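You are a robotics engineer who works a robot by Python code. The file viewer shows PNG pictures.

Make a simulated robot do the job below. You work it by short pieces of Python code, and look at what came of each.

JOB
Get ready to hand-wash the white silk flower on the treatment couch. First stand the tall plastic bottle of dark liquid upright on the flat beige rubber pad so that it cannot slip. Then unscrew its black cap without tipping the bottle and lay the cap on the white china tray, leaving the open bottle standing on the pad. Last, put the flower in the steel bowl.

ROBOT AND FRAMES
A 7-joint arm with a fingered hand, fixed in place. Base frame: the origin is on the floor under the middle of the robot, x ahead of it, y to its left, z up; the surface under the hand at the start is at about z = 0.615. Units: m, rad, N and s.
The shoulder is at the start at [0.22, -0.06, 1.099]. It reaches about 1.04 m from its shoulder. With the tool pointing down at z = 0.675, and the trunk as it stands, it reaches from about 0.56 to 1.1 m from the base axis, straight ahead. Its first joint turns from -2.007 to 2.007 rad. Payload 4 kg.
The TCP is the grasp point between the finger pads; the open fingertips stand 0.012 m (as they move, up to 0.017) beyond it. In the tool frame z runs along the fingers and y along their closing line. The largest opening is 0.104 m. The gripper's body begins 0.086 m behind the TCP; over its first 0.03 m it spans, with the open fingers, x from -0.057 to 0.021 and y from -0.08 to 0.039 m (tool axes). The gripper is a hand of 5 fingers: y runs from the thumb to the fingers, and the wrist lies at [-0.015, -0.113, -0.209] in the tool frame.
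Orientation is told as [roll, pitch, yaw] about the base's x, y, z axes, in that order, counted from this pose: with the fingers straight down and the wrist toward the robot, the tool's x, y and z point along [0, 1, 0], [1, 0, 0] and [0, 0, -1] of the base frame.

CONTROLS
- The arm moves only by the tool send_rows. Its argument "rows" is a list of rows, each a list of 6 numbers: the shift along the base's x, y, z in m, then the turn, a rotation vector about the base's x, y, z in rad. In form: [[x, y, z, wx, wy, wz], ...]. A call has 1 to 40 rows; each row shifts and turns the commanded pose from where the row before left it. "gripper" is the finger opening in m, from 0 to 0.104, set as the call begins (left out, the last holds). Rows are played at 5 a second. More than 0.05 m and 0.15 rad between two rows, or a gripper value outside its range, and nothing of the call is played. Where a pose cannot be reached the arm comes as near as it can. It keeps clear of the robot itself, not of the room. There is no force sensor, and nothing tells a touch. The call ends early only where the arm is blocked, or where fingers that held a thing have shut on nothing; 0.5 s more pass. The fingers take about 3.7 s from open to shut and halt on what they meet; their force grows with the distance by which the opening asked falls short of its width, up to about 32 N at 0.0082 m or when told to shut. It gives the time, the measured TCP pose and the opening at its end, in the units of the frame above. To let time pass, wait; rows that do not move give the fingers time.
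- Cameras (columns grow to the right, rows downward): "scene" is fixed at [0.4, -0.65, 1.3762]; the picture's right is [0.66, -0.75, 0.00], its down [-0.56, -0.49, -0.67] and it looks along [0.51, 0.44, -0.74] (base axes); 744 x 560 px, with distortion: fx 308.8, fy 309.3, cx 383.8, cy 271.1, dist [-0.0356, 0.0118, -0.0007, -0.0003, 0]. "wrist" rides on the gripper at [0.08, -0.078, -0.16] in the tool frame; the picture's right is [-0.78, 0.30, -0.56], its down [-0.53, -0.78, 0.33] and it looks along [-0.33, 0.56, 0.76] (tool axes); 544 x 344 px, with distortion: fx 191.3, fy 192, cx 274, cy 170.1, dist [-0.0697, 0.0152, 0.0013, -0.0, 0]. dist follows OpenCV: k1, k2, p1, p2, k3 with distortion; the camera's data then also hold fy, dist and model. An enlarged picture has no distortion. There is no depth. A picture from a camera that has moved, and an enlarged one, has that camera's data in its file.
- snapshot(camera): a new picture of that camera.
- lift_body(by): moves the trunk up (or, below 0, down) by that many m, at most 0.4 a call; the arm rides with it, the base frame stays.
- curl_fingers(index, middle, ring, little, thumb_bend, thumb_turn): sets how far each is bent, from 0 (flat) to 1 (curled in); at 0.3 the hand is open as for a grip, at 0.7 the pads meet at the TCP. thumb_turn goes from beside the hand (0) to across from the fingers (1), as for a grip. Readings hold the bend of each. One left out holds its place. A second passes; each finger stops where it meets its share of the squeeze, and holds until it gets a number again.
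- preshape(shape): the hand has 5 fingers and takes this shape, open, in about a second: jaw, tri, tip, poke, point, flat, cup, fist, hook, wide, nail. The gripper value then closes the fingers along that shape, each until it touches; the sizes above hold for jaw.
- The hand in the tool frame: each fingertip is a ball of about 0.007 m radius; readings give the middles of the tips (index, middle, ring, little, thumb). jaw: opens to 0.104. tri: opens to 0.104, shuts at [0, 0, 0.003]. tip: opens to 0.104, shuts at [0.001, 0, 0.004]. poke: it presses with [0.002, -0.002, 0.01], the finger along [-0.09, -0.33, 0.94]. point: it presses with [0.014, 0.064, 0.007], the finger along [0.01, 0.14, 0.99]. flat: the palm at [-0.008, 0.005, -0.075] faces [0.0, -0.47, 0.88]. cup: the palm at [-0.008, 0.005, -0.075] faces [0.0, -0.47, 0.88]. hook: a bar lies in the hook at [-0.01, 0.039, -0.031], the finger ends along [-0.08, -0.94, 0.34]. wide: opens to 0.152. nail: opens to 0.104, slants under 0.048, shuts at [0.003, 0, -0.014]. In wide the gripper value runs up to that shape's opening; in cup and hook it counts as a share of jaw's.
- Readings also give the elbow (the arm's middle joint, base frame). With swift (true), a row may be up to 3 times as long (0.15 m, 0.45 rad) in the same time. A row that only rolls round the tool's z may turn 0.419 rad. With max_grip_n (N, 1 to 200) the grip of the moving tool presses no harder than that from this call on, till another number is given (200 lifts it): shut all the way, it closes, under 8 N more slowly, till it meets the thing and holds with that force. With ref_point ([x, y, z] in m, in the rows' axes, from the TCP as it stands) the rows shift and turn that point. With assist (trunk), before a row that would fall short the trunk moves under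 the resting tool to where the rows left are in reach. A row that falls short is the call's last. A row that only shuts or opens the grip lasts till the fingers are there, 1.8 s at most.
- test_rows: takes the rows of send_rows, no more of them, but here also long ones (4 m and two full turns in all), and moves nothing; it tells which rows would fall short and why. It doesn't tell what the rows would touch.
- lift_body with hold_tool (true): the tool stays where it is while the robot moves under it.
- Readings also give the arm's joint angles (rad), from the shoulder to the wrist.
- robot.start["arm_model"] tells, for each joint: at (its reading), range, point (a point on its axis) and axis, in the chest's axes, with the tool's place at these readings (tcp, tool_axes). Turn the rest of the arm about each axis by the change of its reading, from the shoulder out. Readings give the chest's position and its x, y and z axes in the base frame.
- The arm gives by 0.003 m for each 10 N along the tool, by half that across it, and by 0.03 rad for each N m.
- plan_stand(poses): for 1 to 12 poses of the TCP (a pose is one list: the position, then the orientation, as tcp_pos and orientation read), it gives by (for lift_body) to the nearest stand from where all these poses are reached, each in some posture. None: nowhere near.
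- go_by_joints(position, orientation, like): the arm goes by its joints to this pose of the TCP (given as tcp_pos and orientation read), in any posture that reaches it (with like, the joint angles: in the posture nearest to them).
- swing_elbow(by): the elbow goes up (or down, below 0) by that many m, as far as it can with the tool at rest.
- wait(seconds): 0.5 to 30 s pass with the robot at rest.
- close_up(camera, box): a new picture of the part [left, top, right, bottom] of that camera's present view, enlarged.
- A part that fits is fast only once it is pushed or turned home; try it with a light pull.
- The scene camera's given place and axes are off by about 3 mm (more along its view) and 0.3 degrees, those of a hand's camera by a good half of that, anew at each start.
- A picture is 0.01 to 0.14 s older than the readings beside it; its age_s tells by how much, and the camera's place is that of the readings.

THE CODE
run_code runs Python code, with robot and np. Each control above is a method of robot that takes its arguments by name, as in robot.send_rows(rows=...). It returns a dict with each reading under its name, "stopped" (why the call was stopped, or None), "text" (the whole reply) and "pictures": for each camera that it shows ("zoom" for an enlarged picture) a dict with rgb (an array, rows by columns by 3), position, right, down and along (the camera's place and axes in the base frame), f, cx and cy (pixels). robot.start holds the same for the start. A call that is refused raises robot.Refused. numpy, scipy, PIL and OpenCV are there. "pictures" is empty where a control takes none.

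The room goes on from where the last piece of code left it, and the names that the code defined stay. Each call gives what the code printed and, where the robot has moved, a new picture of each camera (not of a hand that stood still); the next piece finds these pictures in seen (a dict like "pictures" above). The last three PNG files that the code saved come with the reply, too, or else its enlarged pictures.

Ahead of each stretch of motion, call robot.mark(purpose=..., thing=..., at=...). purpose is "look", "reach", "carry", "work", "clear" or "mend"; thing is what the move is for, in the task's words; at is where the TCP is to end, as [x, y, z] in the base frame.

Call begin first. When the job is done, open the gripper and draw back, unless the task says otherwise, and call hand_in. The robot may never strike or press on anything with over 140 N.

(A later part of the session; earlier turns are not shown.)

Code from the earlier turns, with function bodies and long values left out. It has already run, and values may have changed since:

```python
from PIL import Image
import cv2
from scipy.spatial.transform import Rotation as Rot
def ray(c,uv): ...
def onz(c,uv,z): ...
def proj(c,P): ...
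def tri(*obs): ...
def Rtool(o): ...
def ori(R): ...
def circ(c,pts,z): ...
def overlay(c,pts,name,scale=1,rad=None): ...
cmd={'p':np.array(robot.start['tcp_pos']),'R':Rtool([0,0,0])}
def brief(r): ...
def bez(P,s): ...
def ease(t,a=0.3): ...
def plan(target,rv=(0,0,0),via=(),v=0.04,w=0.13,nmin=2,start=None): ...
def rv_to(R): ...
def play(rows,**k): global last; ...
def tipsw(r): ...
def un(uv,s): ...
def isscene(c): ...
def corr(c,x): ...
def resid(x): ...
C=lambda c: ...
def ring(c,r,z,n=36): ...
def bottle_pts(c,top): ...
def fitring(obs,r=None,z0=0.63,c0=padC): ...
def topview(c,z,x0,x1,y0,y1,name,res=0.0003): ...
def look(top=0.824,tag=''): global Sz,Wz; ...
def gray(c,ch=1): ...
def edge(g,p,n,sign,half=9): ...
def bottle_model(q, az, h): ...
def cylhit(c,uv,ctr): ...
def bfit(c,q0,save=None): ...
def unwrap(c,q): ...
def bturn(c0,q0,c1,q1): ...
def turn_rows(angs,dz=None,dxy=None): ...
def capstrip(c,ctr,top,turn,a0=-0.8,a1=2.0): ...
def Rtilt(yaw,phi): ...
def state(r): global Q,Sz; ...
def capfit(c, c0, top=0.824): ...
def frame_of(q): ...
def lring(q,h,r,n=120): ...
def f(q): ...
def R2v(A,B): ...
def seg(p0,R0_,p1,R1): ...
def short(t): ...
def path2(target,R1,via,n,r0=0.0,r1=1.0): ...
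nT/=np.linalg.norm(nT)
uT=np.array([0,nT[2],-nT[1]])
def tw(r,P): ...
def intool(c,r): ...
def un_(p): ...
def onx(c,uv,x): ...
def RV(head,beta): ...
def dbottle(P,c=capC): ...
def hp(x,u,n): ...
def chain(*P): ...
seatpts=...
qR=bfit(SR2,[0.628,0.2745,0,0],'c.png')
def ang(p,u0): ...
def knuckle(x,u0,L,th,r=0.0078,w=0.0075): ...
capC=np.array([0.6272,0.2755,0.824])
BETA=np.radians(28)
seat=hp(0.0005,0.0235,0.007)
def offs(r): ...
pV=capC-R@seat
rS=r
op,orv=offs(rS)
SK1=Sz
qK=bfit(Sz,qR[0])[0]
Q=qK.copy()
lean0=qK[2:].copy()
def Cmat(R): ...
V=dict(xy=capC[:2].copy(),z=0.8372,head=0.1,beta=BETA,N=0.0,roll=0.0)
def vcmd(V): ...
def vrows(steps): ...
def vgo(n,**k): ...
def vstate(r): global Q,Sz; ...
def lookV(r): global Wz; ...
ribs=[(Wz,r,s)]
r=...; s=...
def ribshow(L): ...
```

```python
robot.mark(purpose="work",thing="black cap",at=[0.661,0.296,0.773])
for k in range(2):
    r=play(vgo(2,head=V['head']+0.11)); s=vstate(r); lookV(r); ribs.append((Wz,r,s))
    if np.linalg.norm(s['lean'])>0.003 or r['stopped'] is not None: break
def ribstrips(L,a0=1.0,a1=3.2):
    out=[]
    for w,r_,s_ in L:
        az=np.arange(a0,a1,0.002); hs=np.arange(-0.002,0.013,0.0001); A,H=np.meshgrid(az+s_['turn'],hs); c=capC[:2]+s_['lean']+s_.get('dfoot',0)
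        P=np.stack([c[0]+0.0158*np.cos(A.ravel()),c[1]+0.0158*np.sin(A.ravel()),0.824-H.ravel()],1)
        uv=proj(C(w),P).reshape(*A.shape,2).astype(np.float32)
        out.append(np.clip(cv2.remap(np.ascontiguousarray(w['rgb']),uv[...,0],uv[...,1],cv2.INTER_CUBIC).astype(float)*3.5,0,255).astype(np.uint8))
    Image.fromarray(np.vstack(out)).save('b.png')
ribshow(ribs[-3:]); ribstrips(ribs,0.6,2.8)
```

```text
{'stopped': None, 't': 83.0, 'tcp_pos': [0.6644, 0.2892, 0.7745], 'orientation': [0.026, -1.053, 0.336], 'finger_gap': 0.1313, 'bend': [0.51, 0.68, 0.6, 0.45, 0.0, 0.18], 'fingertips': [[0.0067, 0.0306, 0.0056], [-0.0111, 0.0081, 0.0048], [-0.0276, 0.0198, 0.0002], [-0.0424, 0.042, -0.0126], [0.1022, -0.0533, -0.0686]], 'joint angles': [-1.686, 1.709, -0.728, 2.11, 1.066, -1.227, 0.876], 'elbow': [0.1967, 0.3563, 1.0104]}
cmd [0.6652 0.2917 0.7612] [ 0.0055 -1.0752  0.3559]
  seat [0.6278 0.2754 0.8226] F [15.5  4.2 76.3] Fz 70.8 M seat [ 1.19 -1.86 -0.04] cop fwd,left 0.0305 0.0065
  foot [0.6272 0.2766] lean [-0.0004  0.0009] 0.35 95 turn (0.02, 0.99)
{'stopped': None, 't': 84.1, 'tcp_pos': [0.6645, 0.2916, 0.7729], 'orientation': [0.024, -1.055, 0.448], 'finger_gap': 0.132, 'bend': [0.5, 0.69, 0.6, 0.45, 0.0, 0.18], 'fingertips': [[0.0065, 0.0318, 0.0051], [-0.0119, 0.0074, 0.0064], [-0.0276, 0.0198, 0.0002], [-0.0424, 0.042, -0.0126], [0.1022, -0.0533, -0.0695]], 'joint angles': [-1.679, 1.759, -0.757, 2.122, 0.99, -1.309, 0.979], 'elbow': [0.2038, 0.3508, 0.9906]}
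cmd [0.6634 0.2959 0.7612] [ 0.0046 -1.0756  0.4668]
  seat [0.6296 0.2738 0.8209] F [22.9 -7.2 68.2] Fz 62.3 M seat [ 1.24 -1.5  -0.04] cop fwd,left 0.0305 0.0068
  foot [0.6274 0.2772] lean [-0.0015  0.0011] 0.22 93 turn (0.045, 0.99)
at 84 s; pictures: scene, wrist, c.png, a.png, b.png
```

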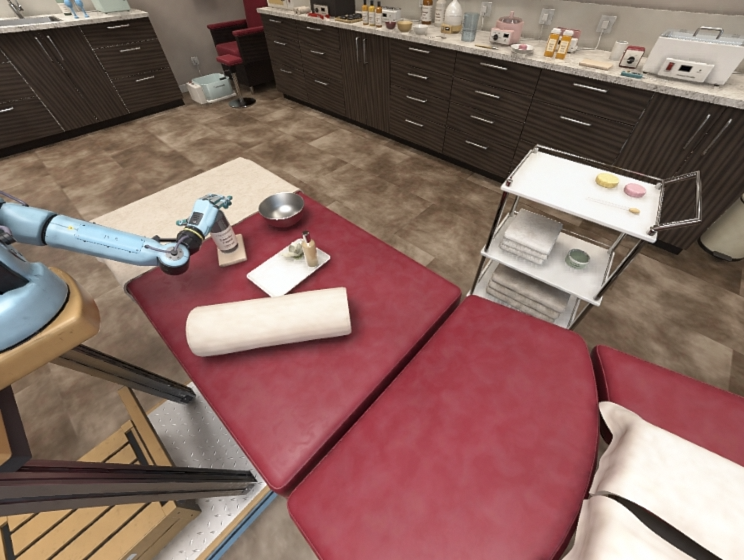

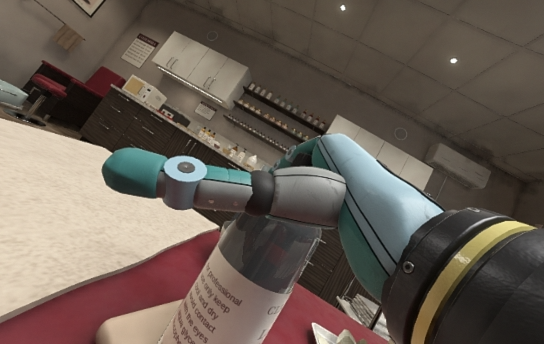

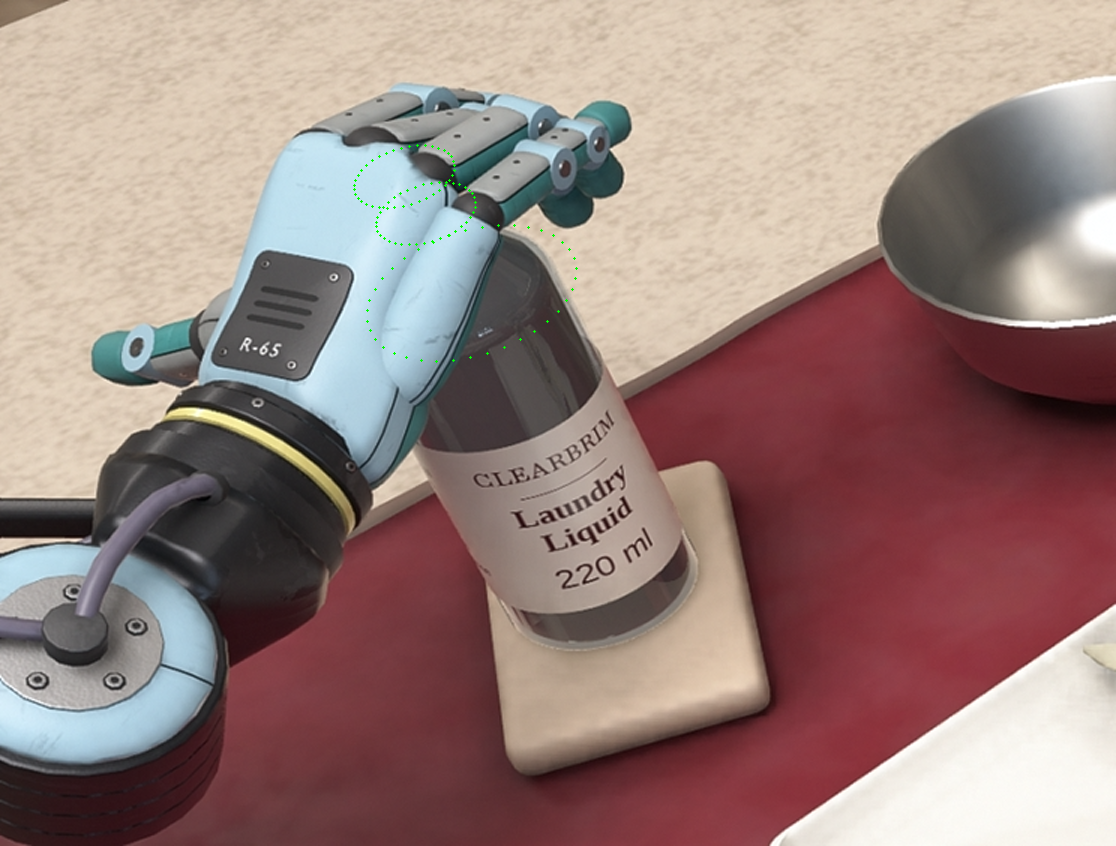

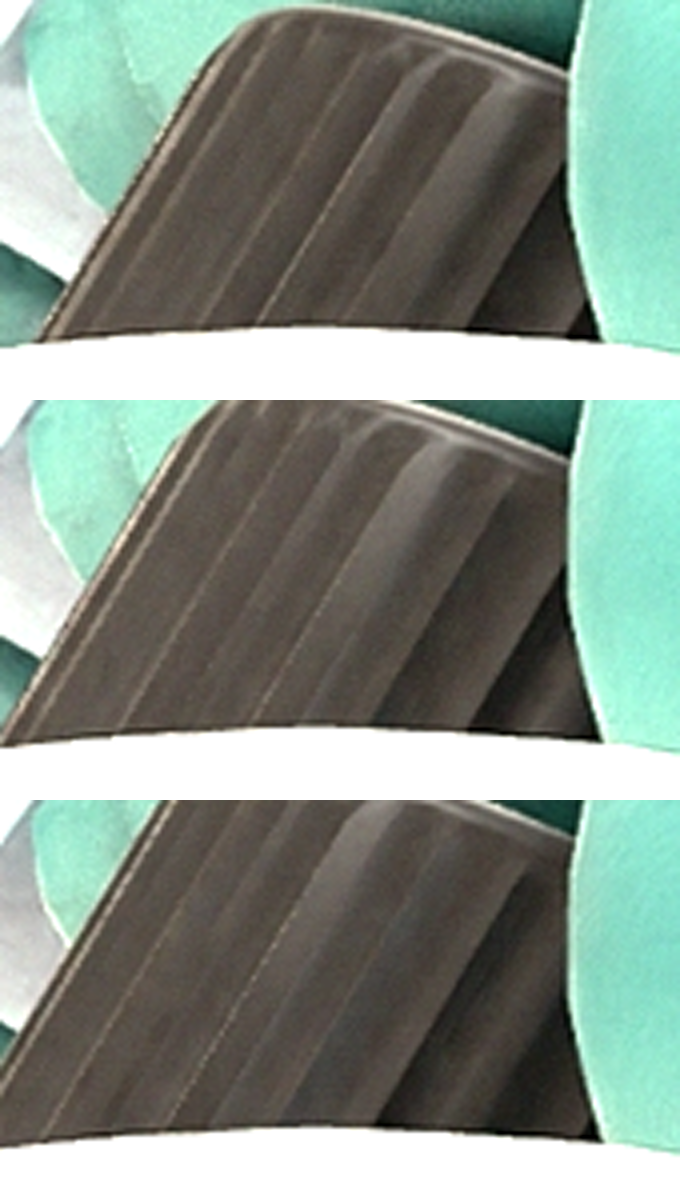

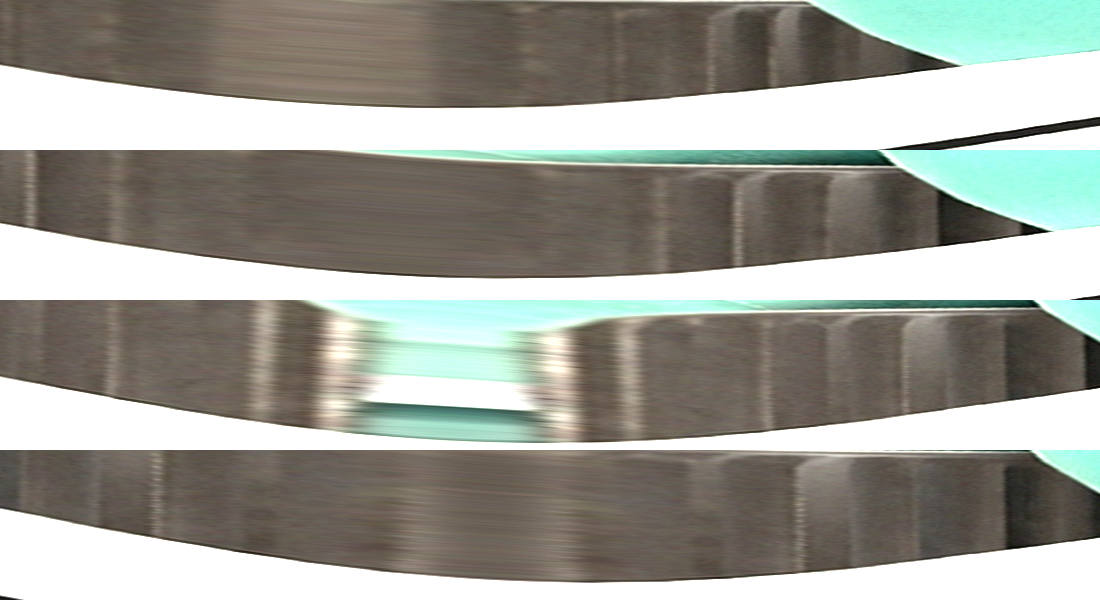

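```python
robot.mark(purpose="work",thing="black cap",at=[0.670,0.292,0.776])
r=play(vgo(4,beta=V['beta']+0.10,z=V['z']-0.0008,xy=V['xy']+[0.0018,-0.0018])); s=vstate(r); lookV(r); ribs=[(Wz,r,s)]
```

```text
{'stopped': None, 't': 85.4, 'tcp_pos': [0.6678, 0.2932, 0.7759], 'orientation': [0.011, -1.153, 0.459], 'finger_gap': 0.1316, 'bend': [0.51, 0.69, 0.6, 0.45, 0.0, 0.18], 'fingertips': [[0.0067, 0.0313, 0.0049], [-0.0119, 0.0074, 0.0064], [-0.0276, 0.0198, 0.0002], [-0.0424, 0.042, -0.0126], [0.1017, -0.0531, -0.0678]], 'joint angles': [-1.67, 1.801, -0.75, 2.068, 1.096, -1.354, 0.941], 'elbow': [0.2065, 0.3465, 0.9758]}
cmd [0.6691 0.296  0.765 ] [ 0.0057 -1.1836  0.4655]
  seat [0.6287 0.2737 0.8198] F [ 7.8  2.6 64.2] Fz 61.7 M seat [ 0.96 -1.55 -0.03] cop fwd,left 0.0295 0.0025
  foot [0.6272 0.2773] lean [-0.0007  0.0001] 0.2 88 turn (0.06, 0.99)
at 85 s; pictures: scene, wrist, b.png, c.png
```

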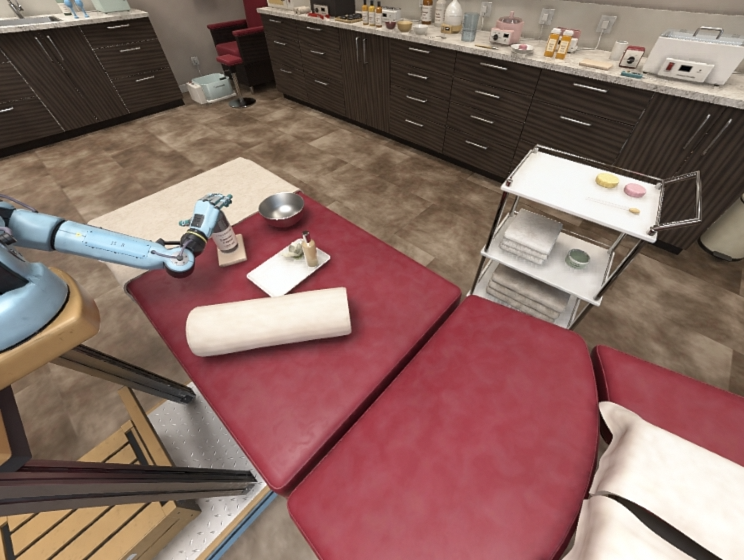

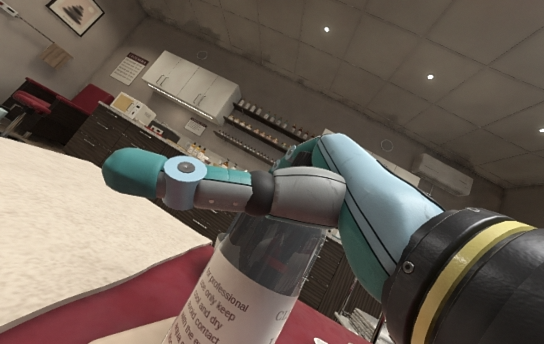

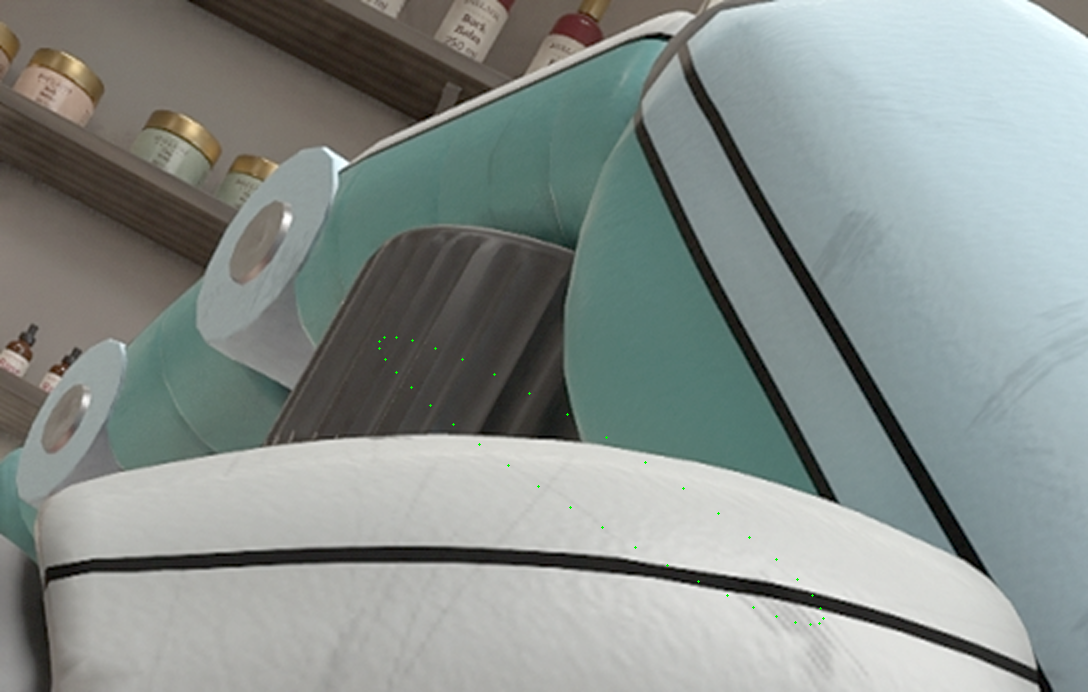

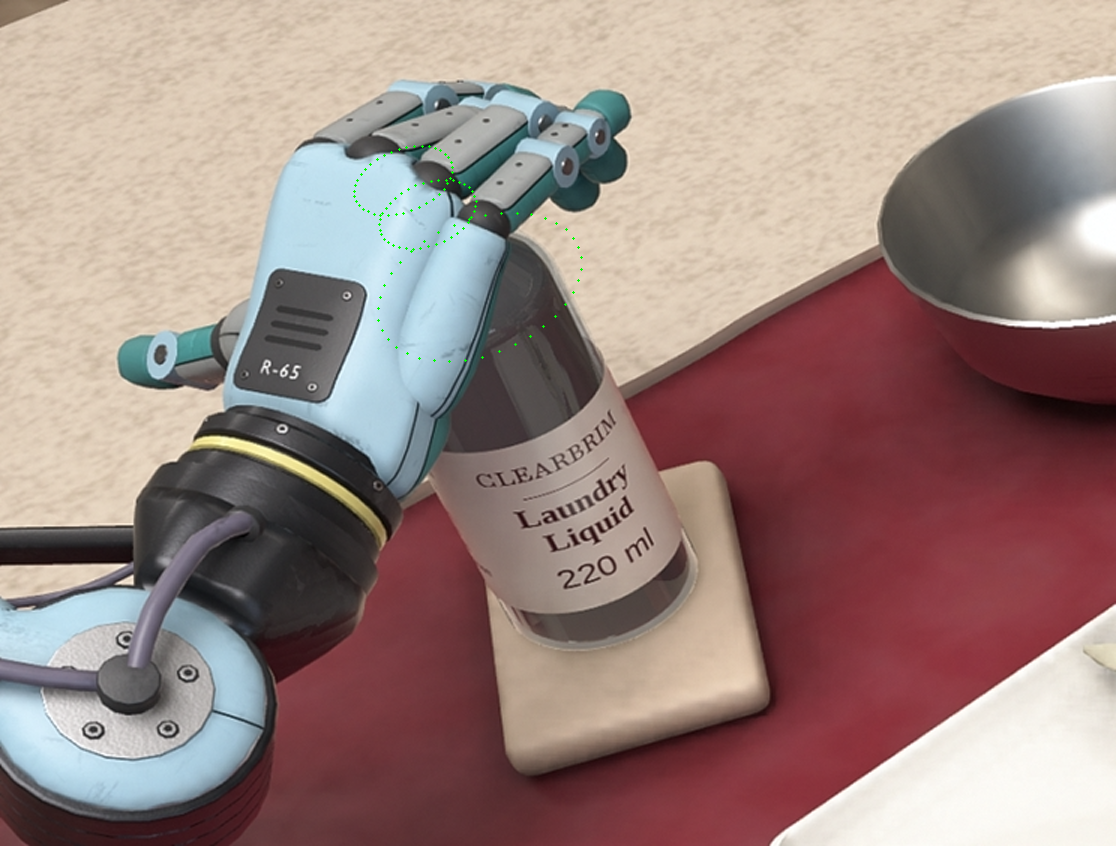

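```python
robot.mark(purpose="work",thing="black cap",at=[0.668,0.299,0.777])
r=play(vgo(3,beta=V['beta']+0.06,z=V['z']-0.0003)); s=vstate(r); lookV(r); ribs.append((Wz,r,s))
if np.linalg.norm(s['lean'])<0.003 and r['stopped'] is None:
    r=play(vgo(2,head=V['head']+0.12)); s=vstate(r); lookV(r); ribs.append((Wz,r,s))
def ribshow(L):
    Image.fromarray(np.vstack([cv2.resize(np.clip(w['rgb'][100:230,110:310].astype(float)*3,0,255).astype(np.uint8),None,fx=3,fy=3,interpolation=cv2.INTER_CUBIC) for w,_,_ in L])).save('a.png')
ribshow(ribs[-3:])
```

```text
{'stopped': None, 't': 86.3, 'tcp_pos': [0.671, 0.2962, 0.7788], 'orientation': [0.019, -1.213, 0.452], 'finger_gap': 0.1312, 'bend': [0.51, 0.69, 0.6, 0.45, 0.0, 0.18], 'fingertips': [[0.0067, 0.0308, 0.0048], [-0.0119, 0.0074, 0.0064], [-0.0276, 0.0198, 0.0002], [-0.0424, 0.042, -0.0126], [0.1025, -0.0535, -0.0698]], 'joint angles': [-1.672, 1.829, -0.752, 2.033, 1.164, -1.374, 0.923], 'elbow': [0.2079, 0.3426, 0.9647]}
cmd [0.6712 0.2971 0.7677] [ 0.0068 -1.2481  0.4643]
  seat [0.6297 0.2755 0.82  ] F [ 9.3 12.6 69.4] Fz 65.3 M seat [ 1.11 -1.67 -0.  ] cop fwd,left 0.0306 0.0036
  foot [0.6271 0.2773] lean [-0.0006  0.0001] 0.21 86 turn (0.07, 0.99)
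{'stopped': None, 't': 87.1, 'tcp_pos': [0.6694, 0.2991, 0.7791], 'orientation': [0.011, -1.213, 0.571], 'finger_gap': 0.1313, 'bend': [0.51, 0.7, 0.6, 0.45, 0.0, 0.18], 'fingertips': [[0.0067, 0.0308, 0.0048], [-0.0119, 0.0074, 0.0064], [-0.0276, 0.0198, 0.0002], [-0.0424, 0.042, -0.0126], [0.1025, -0.0535, -0.0698]], 'joint angles': [-1.667, 1.881, -0.789, 2.039, 1.108, -1.442, 1.025], 'elbow': [0.2116, 0.3374, 0.9447]}
cmd [0.6684 0.302  0.7677] [ 0.0051 -1.2485  0.5859]
  seat [0.6306 0.274  0.8203] F [17.1  0.2 71.3] Fz 67.1 M seat [ 1.25 -1.66 -0.29] cop fwd,left 0.0309 0.0017
  foot [0.627  0.2775] lean [-0.0007  0.0002] 0.32 80 turn (0.075, 0.97)
at 87 s; pictures: scene, wrist, b.png, c.png, a.png
```

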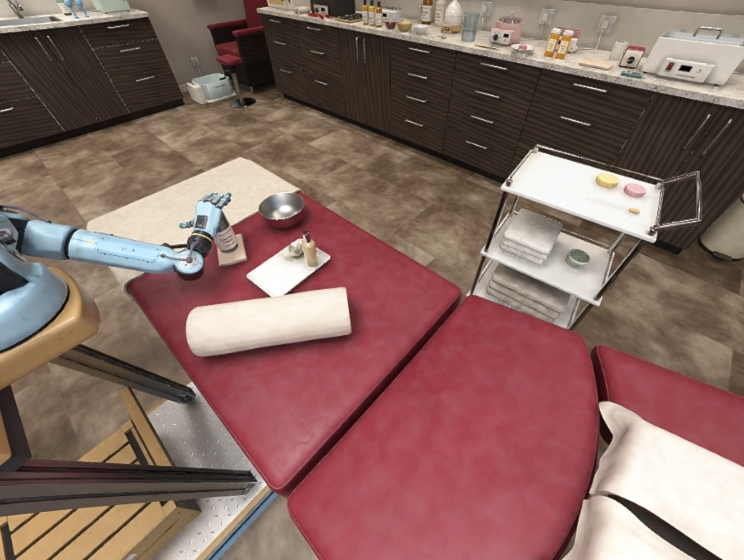

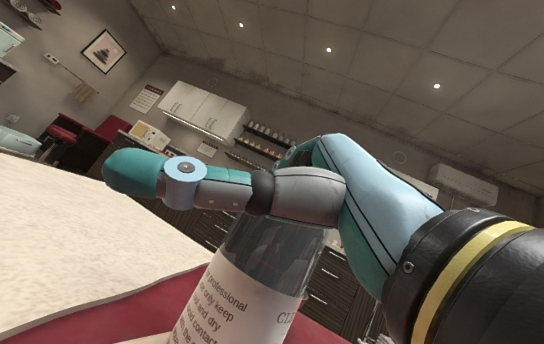

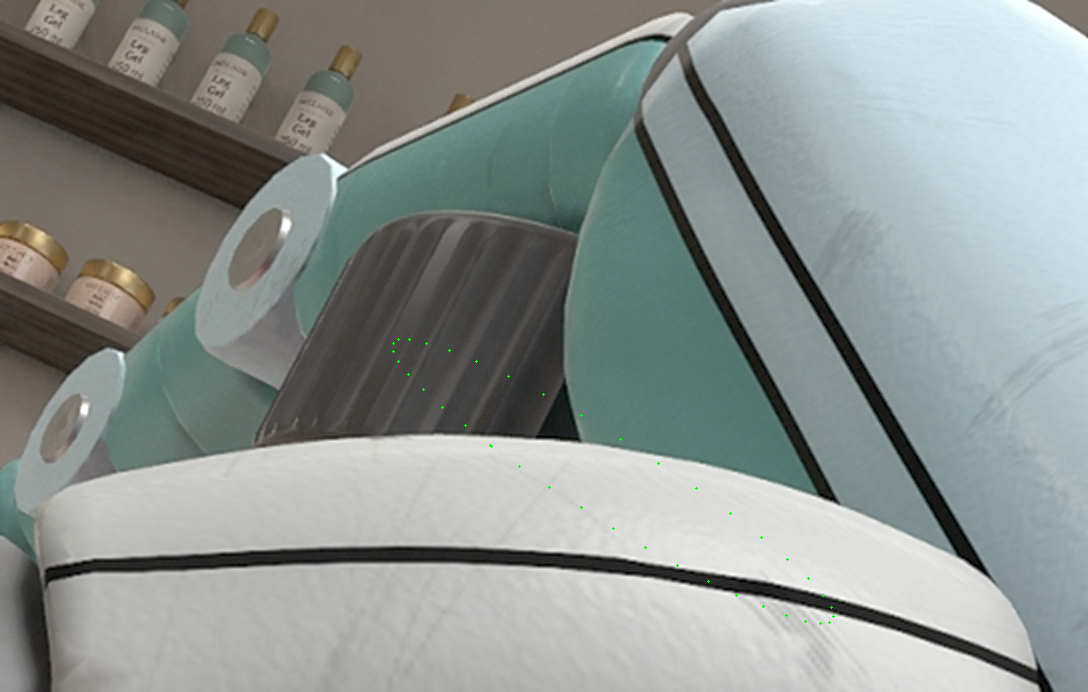

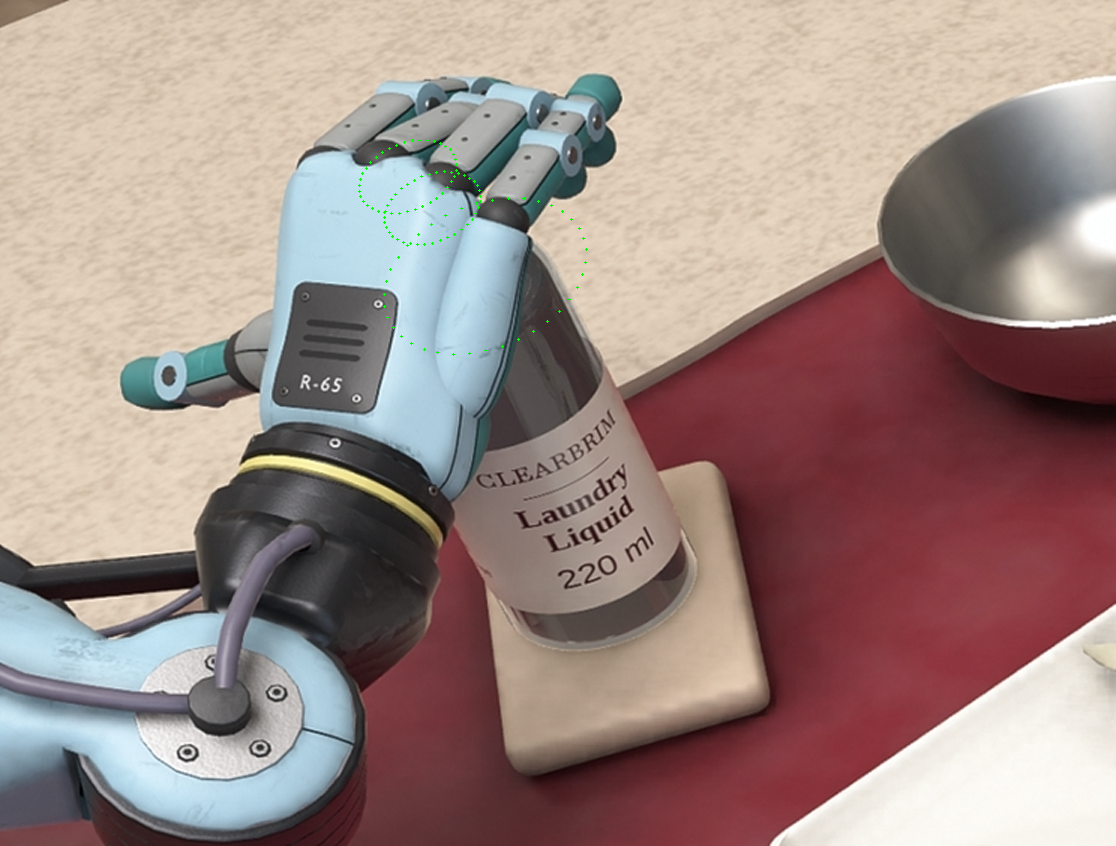

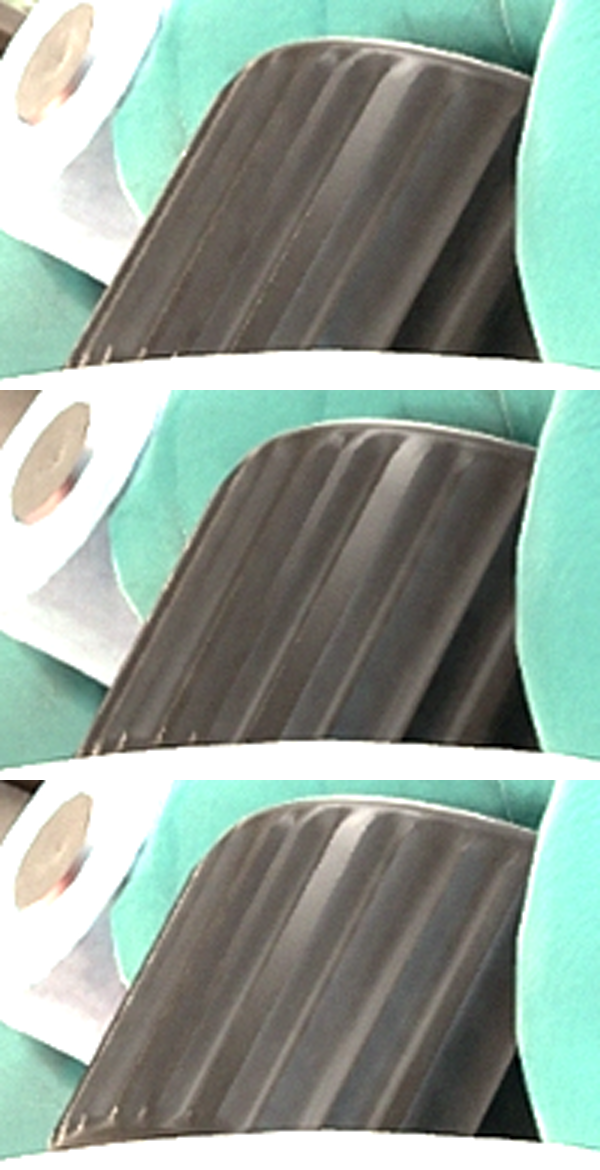

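```python
capC=np.array([0.6266,0.2766,0.824])
robot.mark(purpose="mend",thing="black cap",at=[0.662,0.27,0.79])
rows=vgo(5,N=0,z=0.826,xy=V['xy']+[0.0003,0.0003])+vrows([dict(z=0.830),dict(z=0.835)])
# change over to the new seat point
Rn=RV(V['head'],V['beta']); seat2=hp(-0.009,0.0394,0.0067); w=np.r_[V['xy'],V['z']]+Rn@(seat2-seat); seat=seat2
V.update(xy=w[:2],z=w[2]); print('new seat now',w)
BETA=np.radians(43); dT=nT*np.cos(BETA)-uT*np.sin(BETA); hT=uT*np.cos(BETA)+nT*np.sin(BETA)
rows+=vgo(7,xy=capC[:2],z=0.841,head=0.0,beta=BETA)
t=short(robot.test_rows(rows=rows+[[0,0,-0.03,0,0,0],[-0.015,0.03,0,0,0,1.0]])['text']); print(t)
r=play(rows)
r=robot.curl_fingers(index=0.45,middle=0.52,ring=0.6); brief(r); rT=last=r
print(tw(r,seat),offs(r))
A=robot.close_up(camera="wrist", box=[255,130,345,200])['pictures']['zoom']; B=robot.close_up(camera="scene", box=[188,175,248,220])['pictures']['zoom']
K=np.vstack([knuckle(0.0095,0.021,0.044,np.radians(45)),knuckle(-0.028,0.020,0.044,np.radians(45)),seatpts()[:40]])
overlay(C(A),tw(r,K),'a.png',2); overlay(C(B),tw(r,np.vstack([K,r['fingertips']])),'b.png',1.5)
Sz=robot.close_up(camera="scene", box=[180,185,270,275])['pictures']['zoom']; print(bfit(Sz,Q))
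```

```text
new seat now [0.6442 0.2732 0.8452]
OK
{'stopped': None, 't': 90.4, 'tcp_pos': [0.6573, 0.2845, 0.8278], 'orientation': [0.017, -1.092, -0.013], 'finger_gap': 0.1249, 'bend': [0.6, 0.71, 0.6, 0.45, 0.0, 0.18], 'fingertips': [[0.0079, 0.0186, 0.0056], [-0.0112, 0.002, 0.003], [-0.0276, 0.0198, 0.0002], [-0.0476, 0.0409, -0.0121], [0.1024, -0.0522, -0.0675]], 'joint angles': [-1.702, 1.482, -0.672, 2.087, 1.419, -1.087, 0.424], 'elbow': [0.1864, 0.3644, 1.1067]}
cmd [0.6583 0.2849 0.8289] [ 0.0139 -1.0943 -0.0119]
{'stopped': None, 't': 91.5, 'tcp_pos': [0.6572, 0.2846, 0.8279], 'orientation': [0.017, -1.092, -0.013], 'finger_gap': 0.1366, 'bend': [0.45, 0.53, 0.6, 0.45, 0.0, 0.19], 'fingertips': [[0.0053, 0.0395, 0.004], [-0.0106, 0.0298, 0.004], [-0.0276, 0.0198, 0.0002], [-0.0476, 0.0409, -0.0121], [0.1023, -0.0536, -0.0687]], 'joint angles': [-1.702, 1.482, -0.672, 2.087, 1.419, -1.087, 0.424], 'elbow': [0.1864, 0.3644, 1.1067]}
[[0.6292 0.2751 0.8836]] (array([-0.0011, -0.0003, -0.001 ]), array([0.0014, 0.0023, 0.0016]))
(array([ 0.6269,  0.2779, -0.0001, -0.0008]), 0.2, 96)
at 91 s; pictures: scene, wrist, a.png, b.png
```

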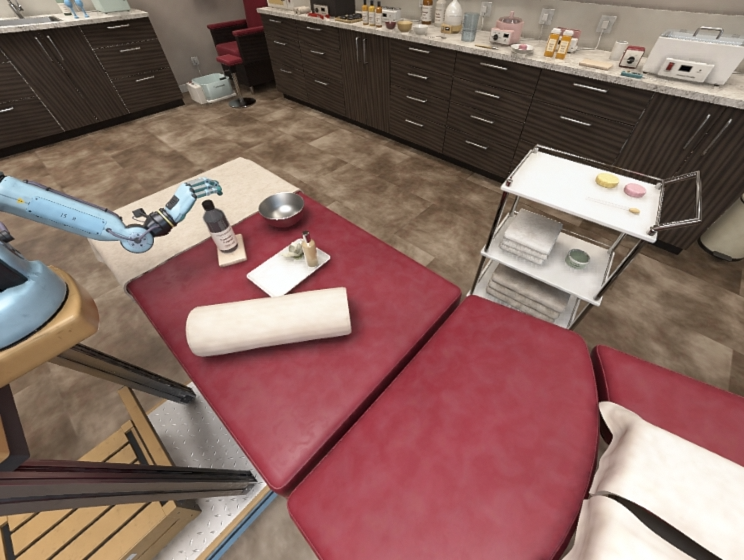

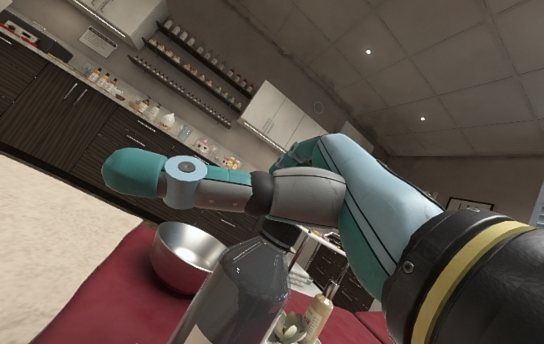

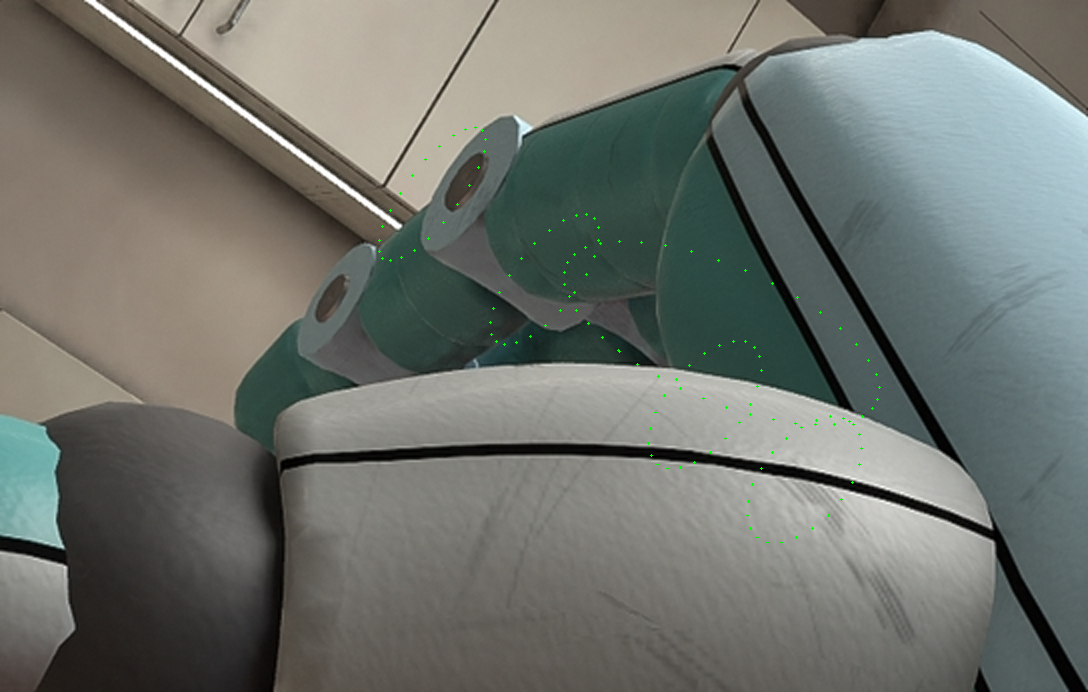

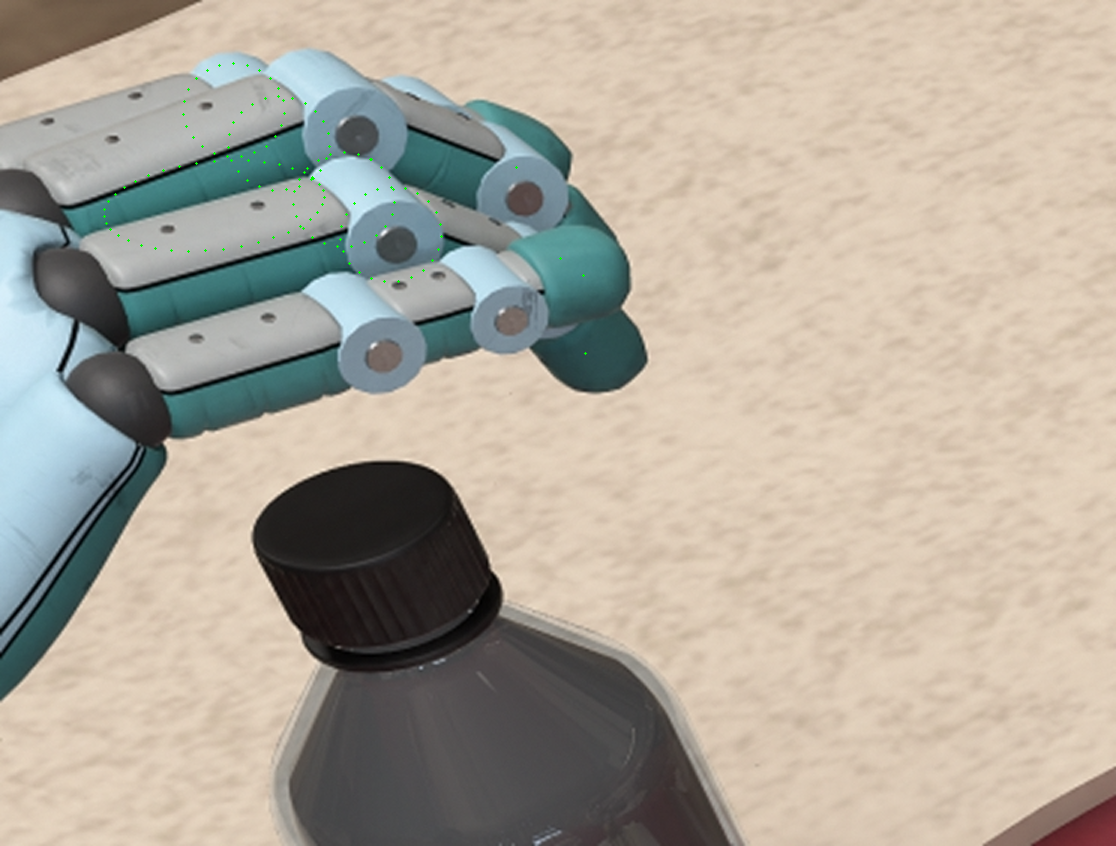

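```python
Bt=intool(B,rT)
for nm,uv,x,u0 in (('m',(357,135),-0.018,0.022),('r',(397,244),-0.0355,0.02)):
    p=un_(onx(Bt,un(uv,1.5),x)); print(nm,p,ang(p,u0))
print('i',[un_(onx(intool(A,rT),un((466,182),2),x)) for x in (0.0135,0.015)])
seat=hp(-0.0097,0.039,0.0063); capC=np.array([0.6265,0.2771,0.824])
op=(op+offs(rT)[0])/2; orv=(orv+offs(rT)[1])/2
SK1=Sz; qK=bfit(Sz,Q)[0]; Q=qK.copy(); lean0=qK[2:].copy()
def vcmd(V):
    R=Rot.from_rotvec(V['roll']*np.array([np.cos(V['head']),np.sin(V['head']),0])).as_matrix()@RV(V['head'],V['beta']); p=np.r_[V['xy'],V['z']]-R@seat; F=np.array([0,0,V['N']])
    return p-Cmat(R)@F-op, Rot.from_rotvec(-0.012*np.cross(R@seat,F)-orv).as_matrix()@R
V.update(xy=capC[:2].copy(),z=0.8295,head=0.0,beta=BETA,N=0.0,roll=0.0); p2,R2=vcmd(V)
robot.mark(purpose="reach",thing="black cap",at=[float(v) for v in p2])
rows,Qp,Rs=path2(p2,R2,[p2+[0,0,0.025]],8,0,0.7)
print([np.round(p+Rk@seat,3).tolist() for p,Rk in zip(Qp,Rs)])
r=play(rows); print('seat',tw(r,seat),offs(r)); tip0=np.array(r['fingertips'])
robot.mark(purpose="work",thing="black cap",at=[float(v) for v in p2])
r=play(vgo(4,N=36,z=0.8245)); s=vstate(r); print('tip give',(np.array(r['fingertips'])-tip0)[:4])
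lookV(r); ribs=[(Wz,r,s)]
```

```text
m [-0.018   0.0609  0.0143] (36.6, 0.0485)
r [-0.0355  0.0501  0.0183] (47.5, 0.0446)
i [array([0.0135, 0.0564, 0.0147]), array([0.015 , 0.0525, 0.0135])]
[[0.63, 0.275, 0.885], [0.629, 0.275, 0.882], [0.628, 0.276, 0.876], [0.628, 0.277, 0.866], [0.627, 0.277, 0.856], [0.627, 0.278, 0.846], [0.627, 0.278, 0.837], [0.627, 0.278, 0.832], [0.627, 0.278, 0.83]]
{'stopped': None, 't': 93.4, 'tcp_pos': [0.664, 0.2872, 0.7791], 'orientation': [-0.001, -1.24, 0.003], 'finger_gap': 0.1365, 'bend': [0.45, 0.52, 0.6, 0.45, 0.0, 0.19], 'fingertips': [[0.0053, 0.0395, 0.004], [-0.0106, 0.0298, 0.004], [-0.0276, 0.0198, 0.0002], [-0.0476, 0.0409, -0.0121], [0.1019, -0.0522, -0.0673]], 'joint angles': [-1.676, 1.665, -0.634, 1.901, 1.59, -1.22, 0.363], 'elbow': [0.1969, 0.3587, 1.0282]}
cmd [0.6637 0.288  0.7789] [ 0.005  -1.2434 -0.0052]
seat [[0.6276 0.2774 0.8301]] (array([ 0.0003, -0.0008,  0.0002]), array([-0.0019,  0.0034,  0.0025]))
{'stopped': None, 't': 94.7, 'tcp_pos': [0.6643, 0.2878, 0.776], 'orientation': [0.015, -1.244, -0.011], 'finger_gap': 0.1351, 'bend': [0.47, 0.52, 0.63, 0.45, 0.01, 0.19], 'fingertips': [[0.0064, 0.0369, 0.0037], [-0.0118, 0.0308, 0.0038], [-0.0274, 0.0179, -0.0007], [-0.0476, 0.0409, -0.0121], [0.1019, -0.0522, -0.0673]], 'joint angles': [-1.67, 1.672, -0.63, 1.888, 1.593, -1.229, 0.365], 'elbow': [0.1982, 0.3582, 1.024]}
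cmd [0.6653 0.288  0.768 ] [ 0.0189 -1.2591 -0.0184]
  seat [0.6277 0.2777 0.8269] F [ 7.2  6.7 53.2] Fz 51.2 M seat [ 0.54 -1.45  0.11] cop fwd,left 0.0283 0.0105
  foot [0.6269 0.2778] lean [0.0004 0.0003] 0.34 96 turn (0.0, 1.0)
tip give [[ 0.0011 -0.0026 -0.0003]
 [-0.0012  0.001  -0.0002]
 [ 0.0002 -0.0019 -0.0009]
 [ 0.      0.      0.    ]]
at 95 s; pictures: scene, wrist, b.png, c.png
```

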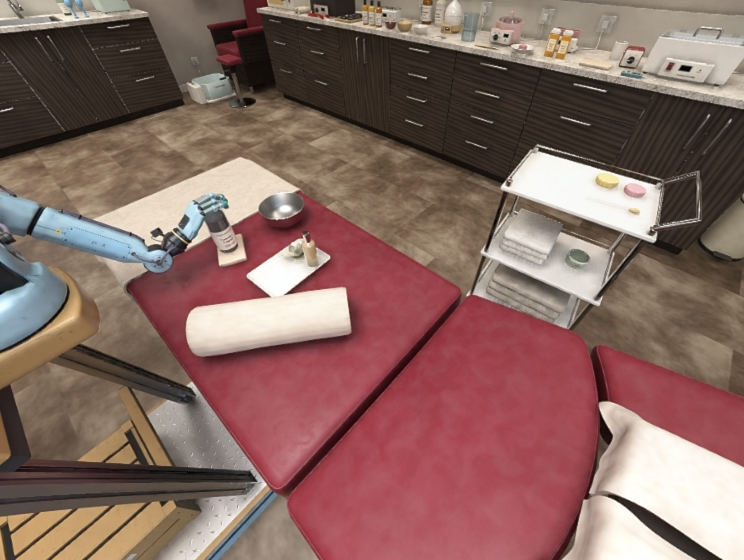

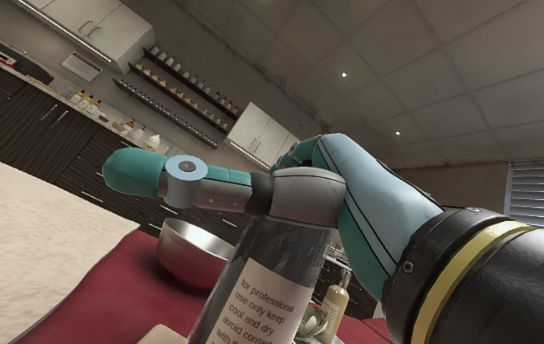

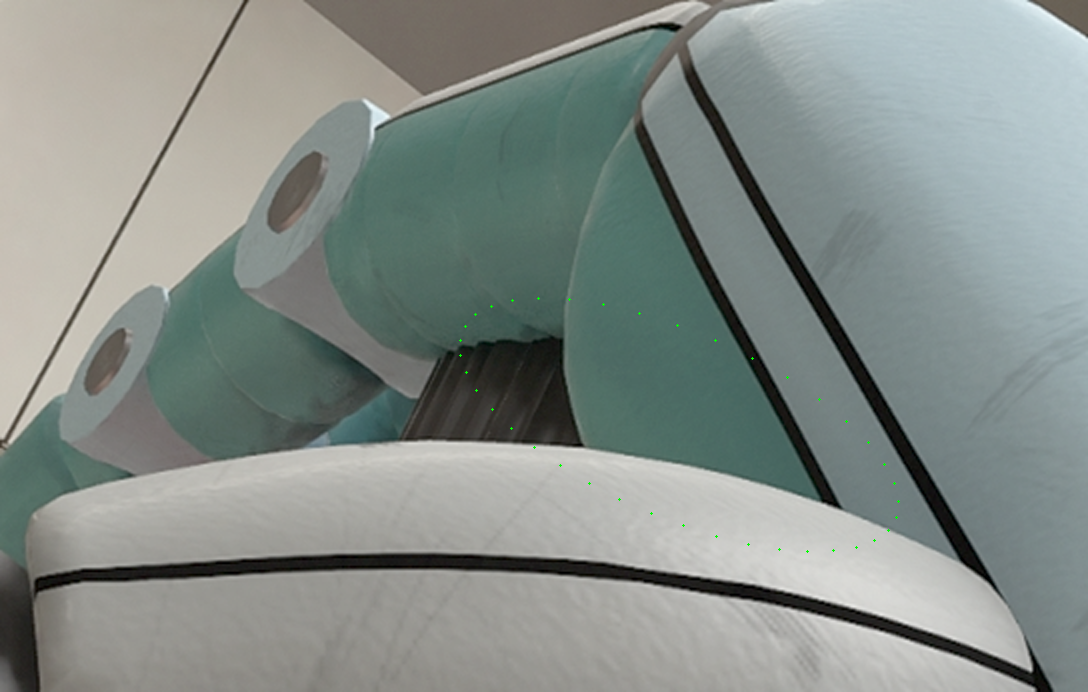

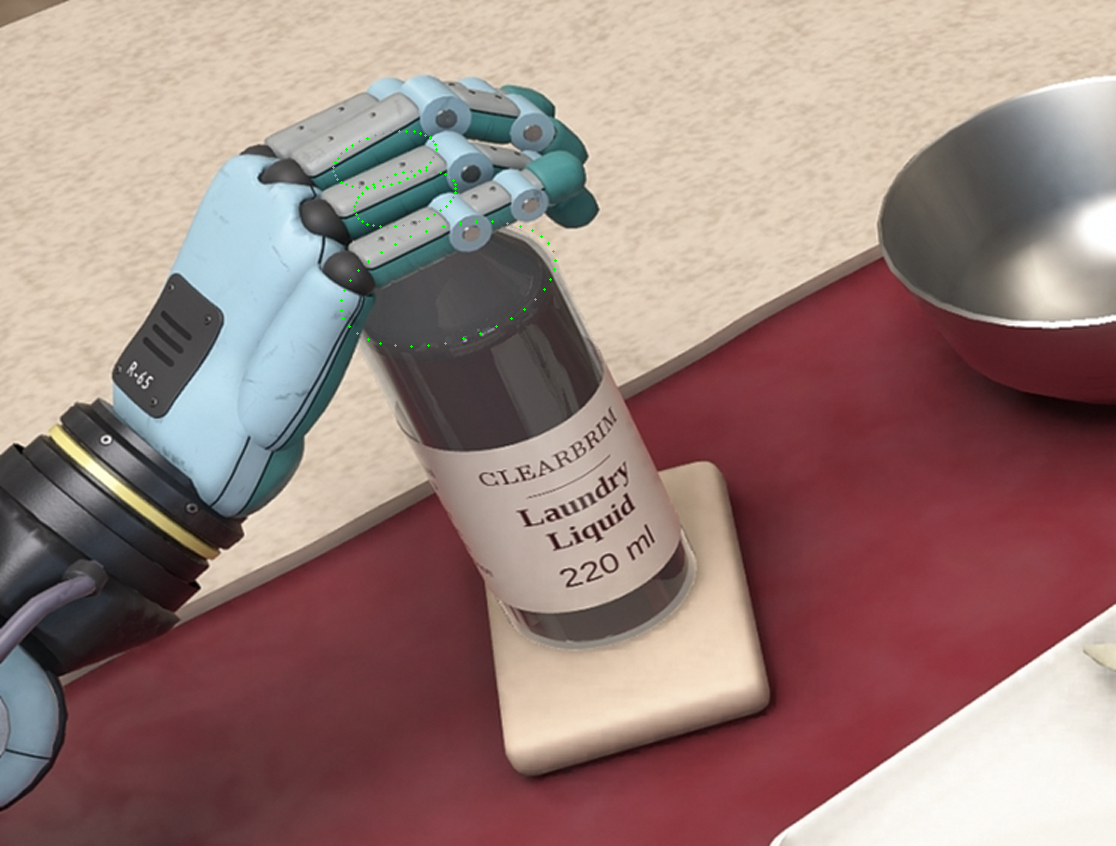

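```python
robot.mark(purpose="work",thing="black cap",at=[0.659,0.298,0.775])
def ribshow(L):
    ims=[cv2.resize(np.clip(w['rgb'][160:228,180:305].astype(float)*4,0,255).astype(np.uint8),None,fx=4,fy=4,interpolation=cv2.INTER_CUBIC) for w,_,_ in L]
    Image.fromarray(np.vstack(ims)).save('a.png')
for k in range(3):
    r=play(vgo(3 if k==0 else 2,head=V['head']+0.10,N=54,z=0.8235)); s=vstate(r); lookV(r); ribs.append((Wz,r,s))
    if np.linalg.norm(s['lean'])>0.003 or r['stopped'] is not None: break
ribshow(ribs)
```

```text
{'stopped': None, 't': 96.0, 'tcp_pos': [0.6634, 0.2912, 0.775], 'orientation': [0.028, -1.244, 0.066], 'finger_gap': 0.134, 'bend': [0.48, 0.53, 0.59, 0.45, 0.0, 0.19], 'fingertips': [[0.006, 0.036, 0.0029], [-0.01, 0.0287, 0.0035], [-0.0267, 0.0223, -0.001], [-0.0476, 0.0409, -0.0121], [0.1019, -0.0522, -0.0673]], 'joint angles': [-1.688, 1.703, -0.651, 1.918, 1.517, -1.232, 0.475], 'elbow': [0.1981, 0.3563, 1.0105]}
cmd [0.665  0.2918 0.764 ] [ 0.0256 -1.2671  0.0752]
  seat [0.6278 0.2777 0.8258] F [ 7.9  5.1 71.6] Fz 69.2 M seat [ 0.96 -1.77 -0.25] cop fwd,left 0.0268 0.0112
  foot [0.627  0.2778] lean [ 0.0003 -0.0001] 0.34 96 turn (0.005, 0.99)
{'stopped': None, 't': 97.0, 'tcp_pos': [0.6623, 0.2946, 0.774], 'orientation': [0.025, -1.241, 0.163], 'finger_gap': 0.1333, 'bend': [0.49, 0.54, 0.59, 0.45, 0.0, 0.19], 'fingertips': [[0.0061, 0.0349, 0.002], [-0.0088, 0.0272, 0.0051], [-0.0267, 0.0223, -0.001], [-0.0476, 0.0409, -0.0121], [0.1019, -0.0522, -0.0673]], 'joint angles': [-1.714, 1.744, -0.681, 1.953, 1.445, -1.229, 0.588], 'elbow': [0.1856, 0.3512, 0.9962]}
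cmd [0.6635 0.2955 0.764 ] [ 0.0247 -1.2673  0.176 ]
  seat [0.6283 0.2779 0.8249] F [ 8.5  3.9 65.6] Fz 63.1 M seat [ 0.96 -1.36 -0.44] cop fwd,left 0.0242 0.0107
  foot [0.627  0.2777] lean [-0.0005  0.0001] 0.34 94 turn (0.01, 1.0)
{'stopped': None, 't': 98.1, 'tcp_pos': [0.6611, 0.2965, 0.7734], 'orientation': [0.02, -1.236, 0.268], 'finger_gap': 0.1366, 'bend': [0.44, 0.53, 0.59, 0.45, 0.0, 0.19], 'fingertips': [[0.0067, 0.0402, 0.0032], [-0.0098, 0.0293, 0.0049], [-0.0261, 0.0234, -0.0011], [-0.0476, 0.0409, -0.0121], [0.1019, -0.0522, -0.0673]], 'joint angles': [-1.684, 1.747, -0.672, 1.984, 1.332, -1.312, 0.693], 'elbow': [0.1965, 0.3514, 0.9919]}
cmd [0.6615 0.2991 0.764 ] [ 0.0238 -1.2674  0.2769]
  seat [0.6292 0.2766 0.8245] F [11.7 -6.2 62. ] Fz 59.3 M seat [ 0.91 -0.98 -0.43] cop fwd,left 0.0203 0.0098
  foot [0.627  0.2777] lean [-0.0005  0.    ] 0.33 89 turn (0.025, 0.99)
at 98 s; pictures: scene, wrist, b.png, c.png, a.png
```

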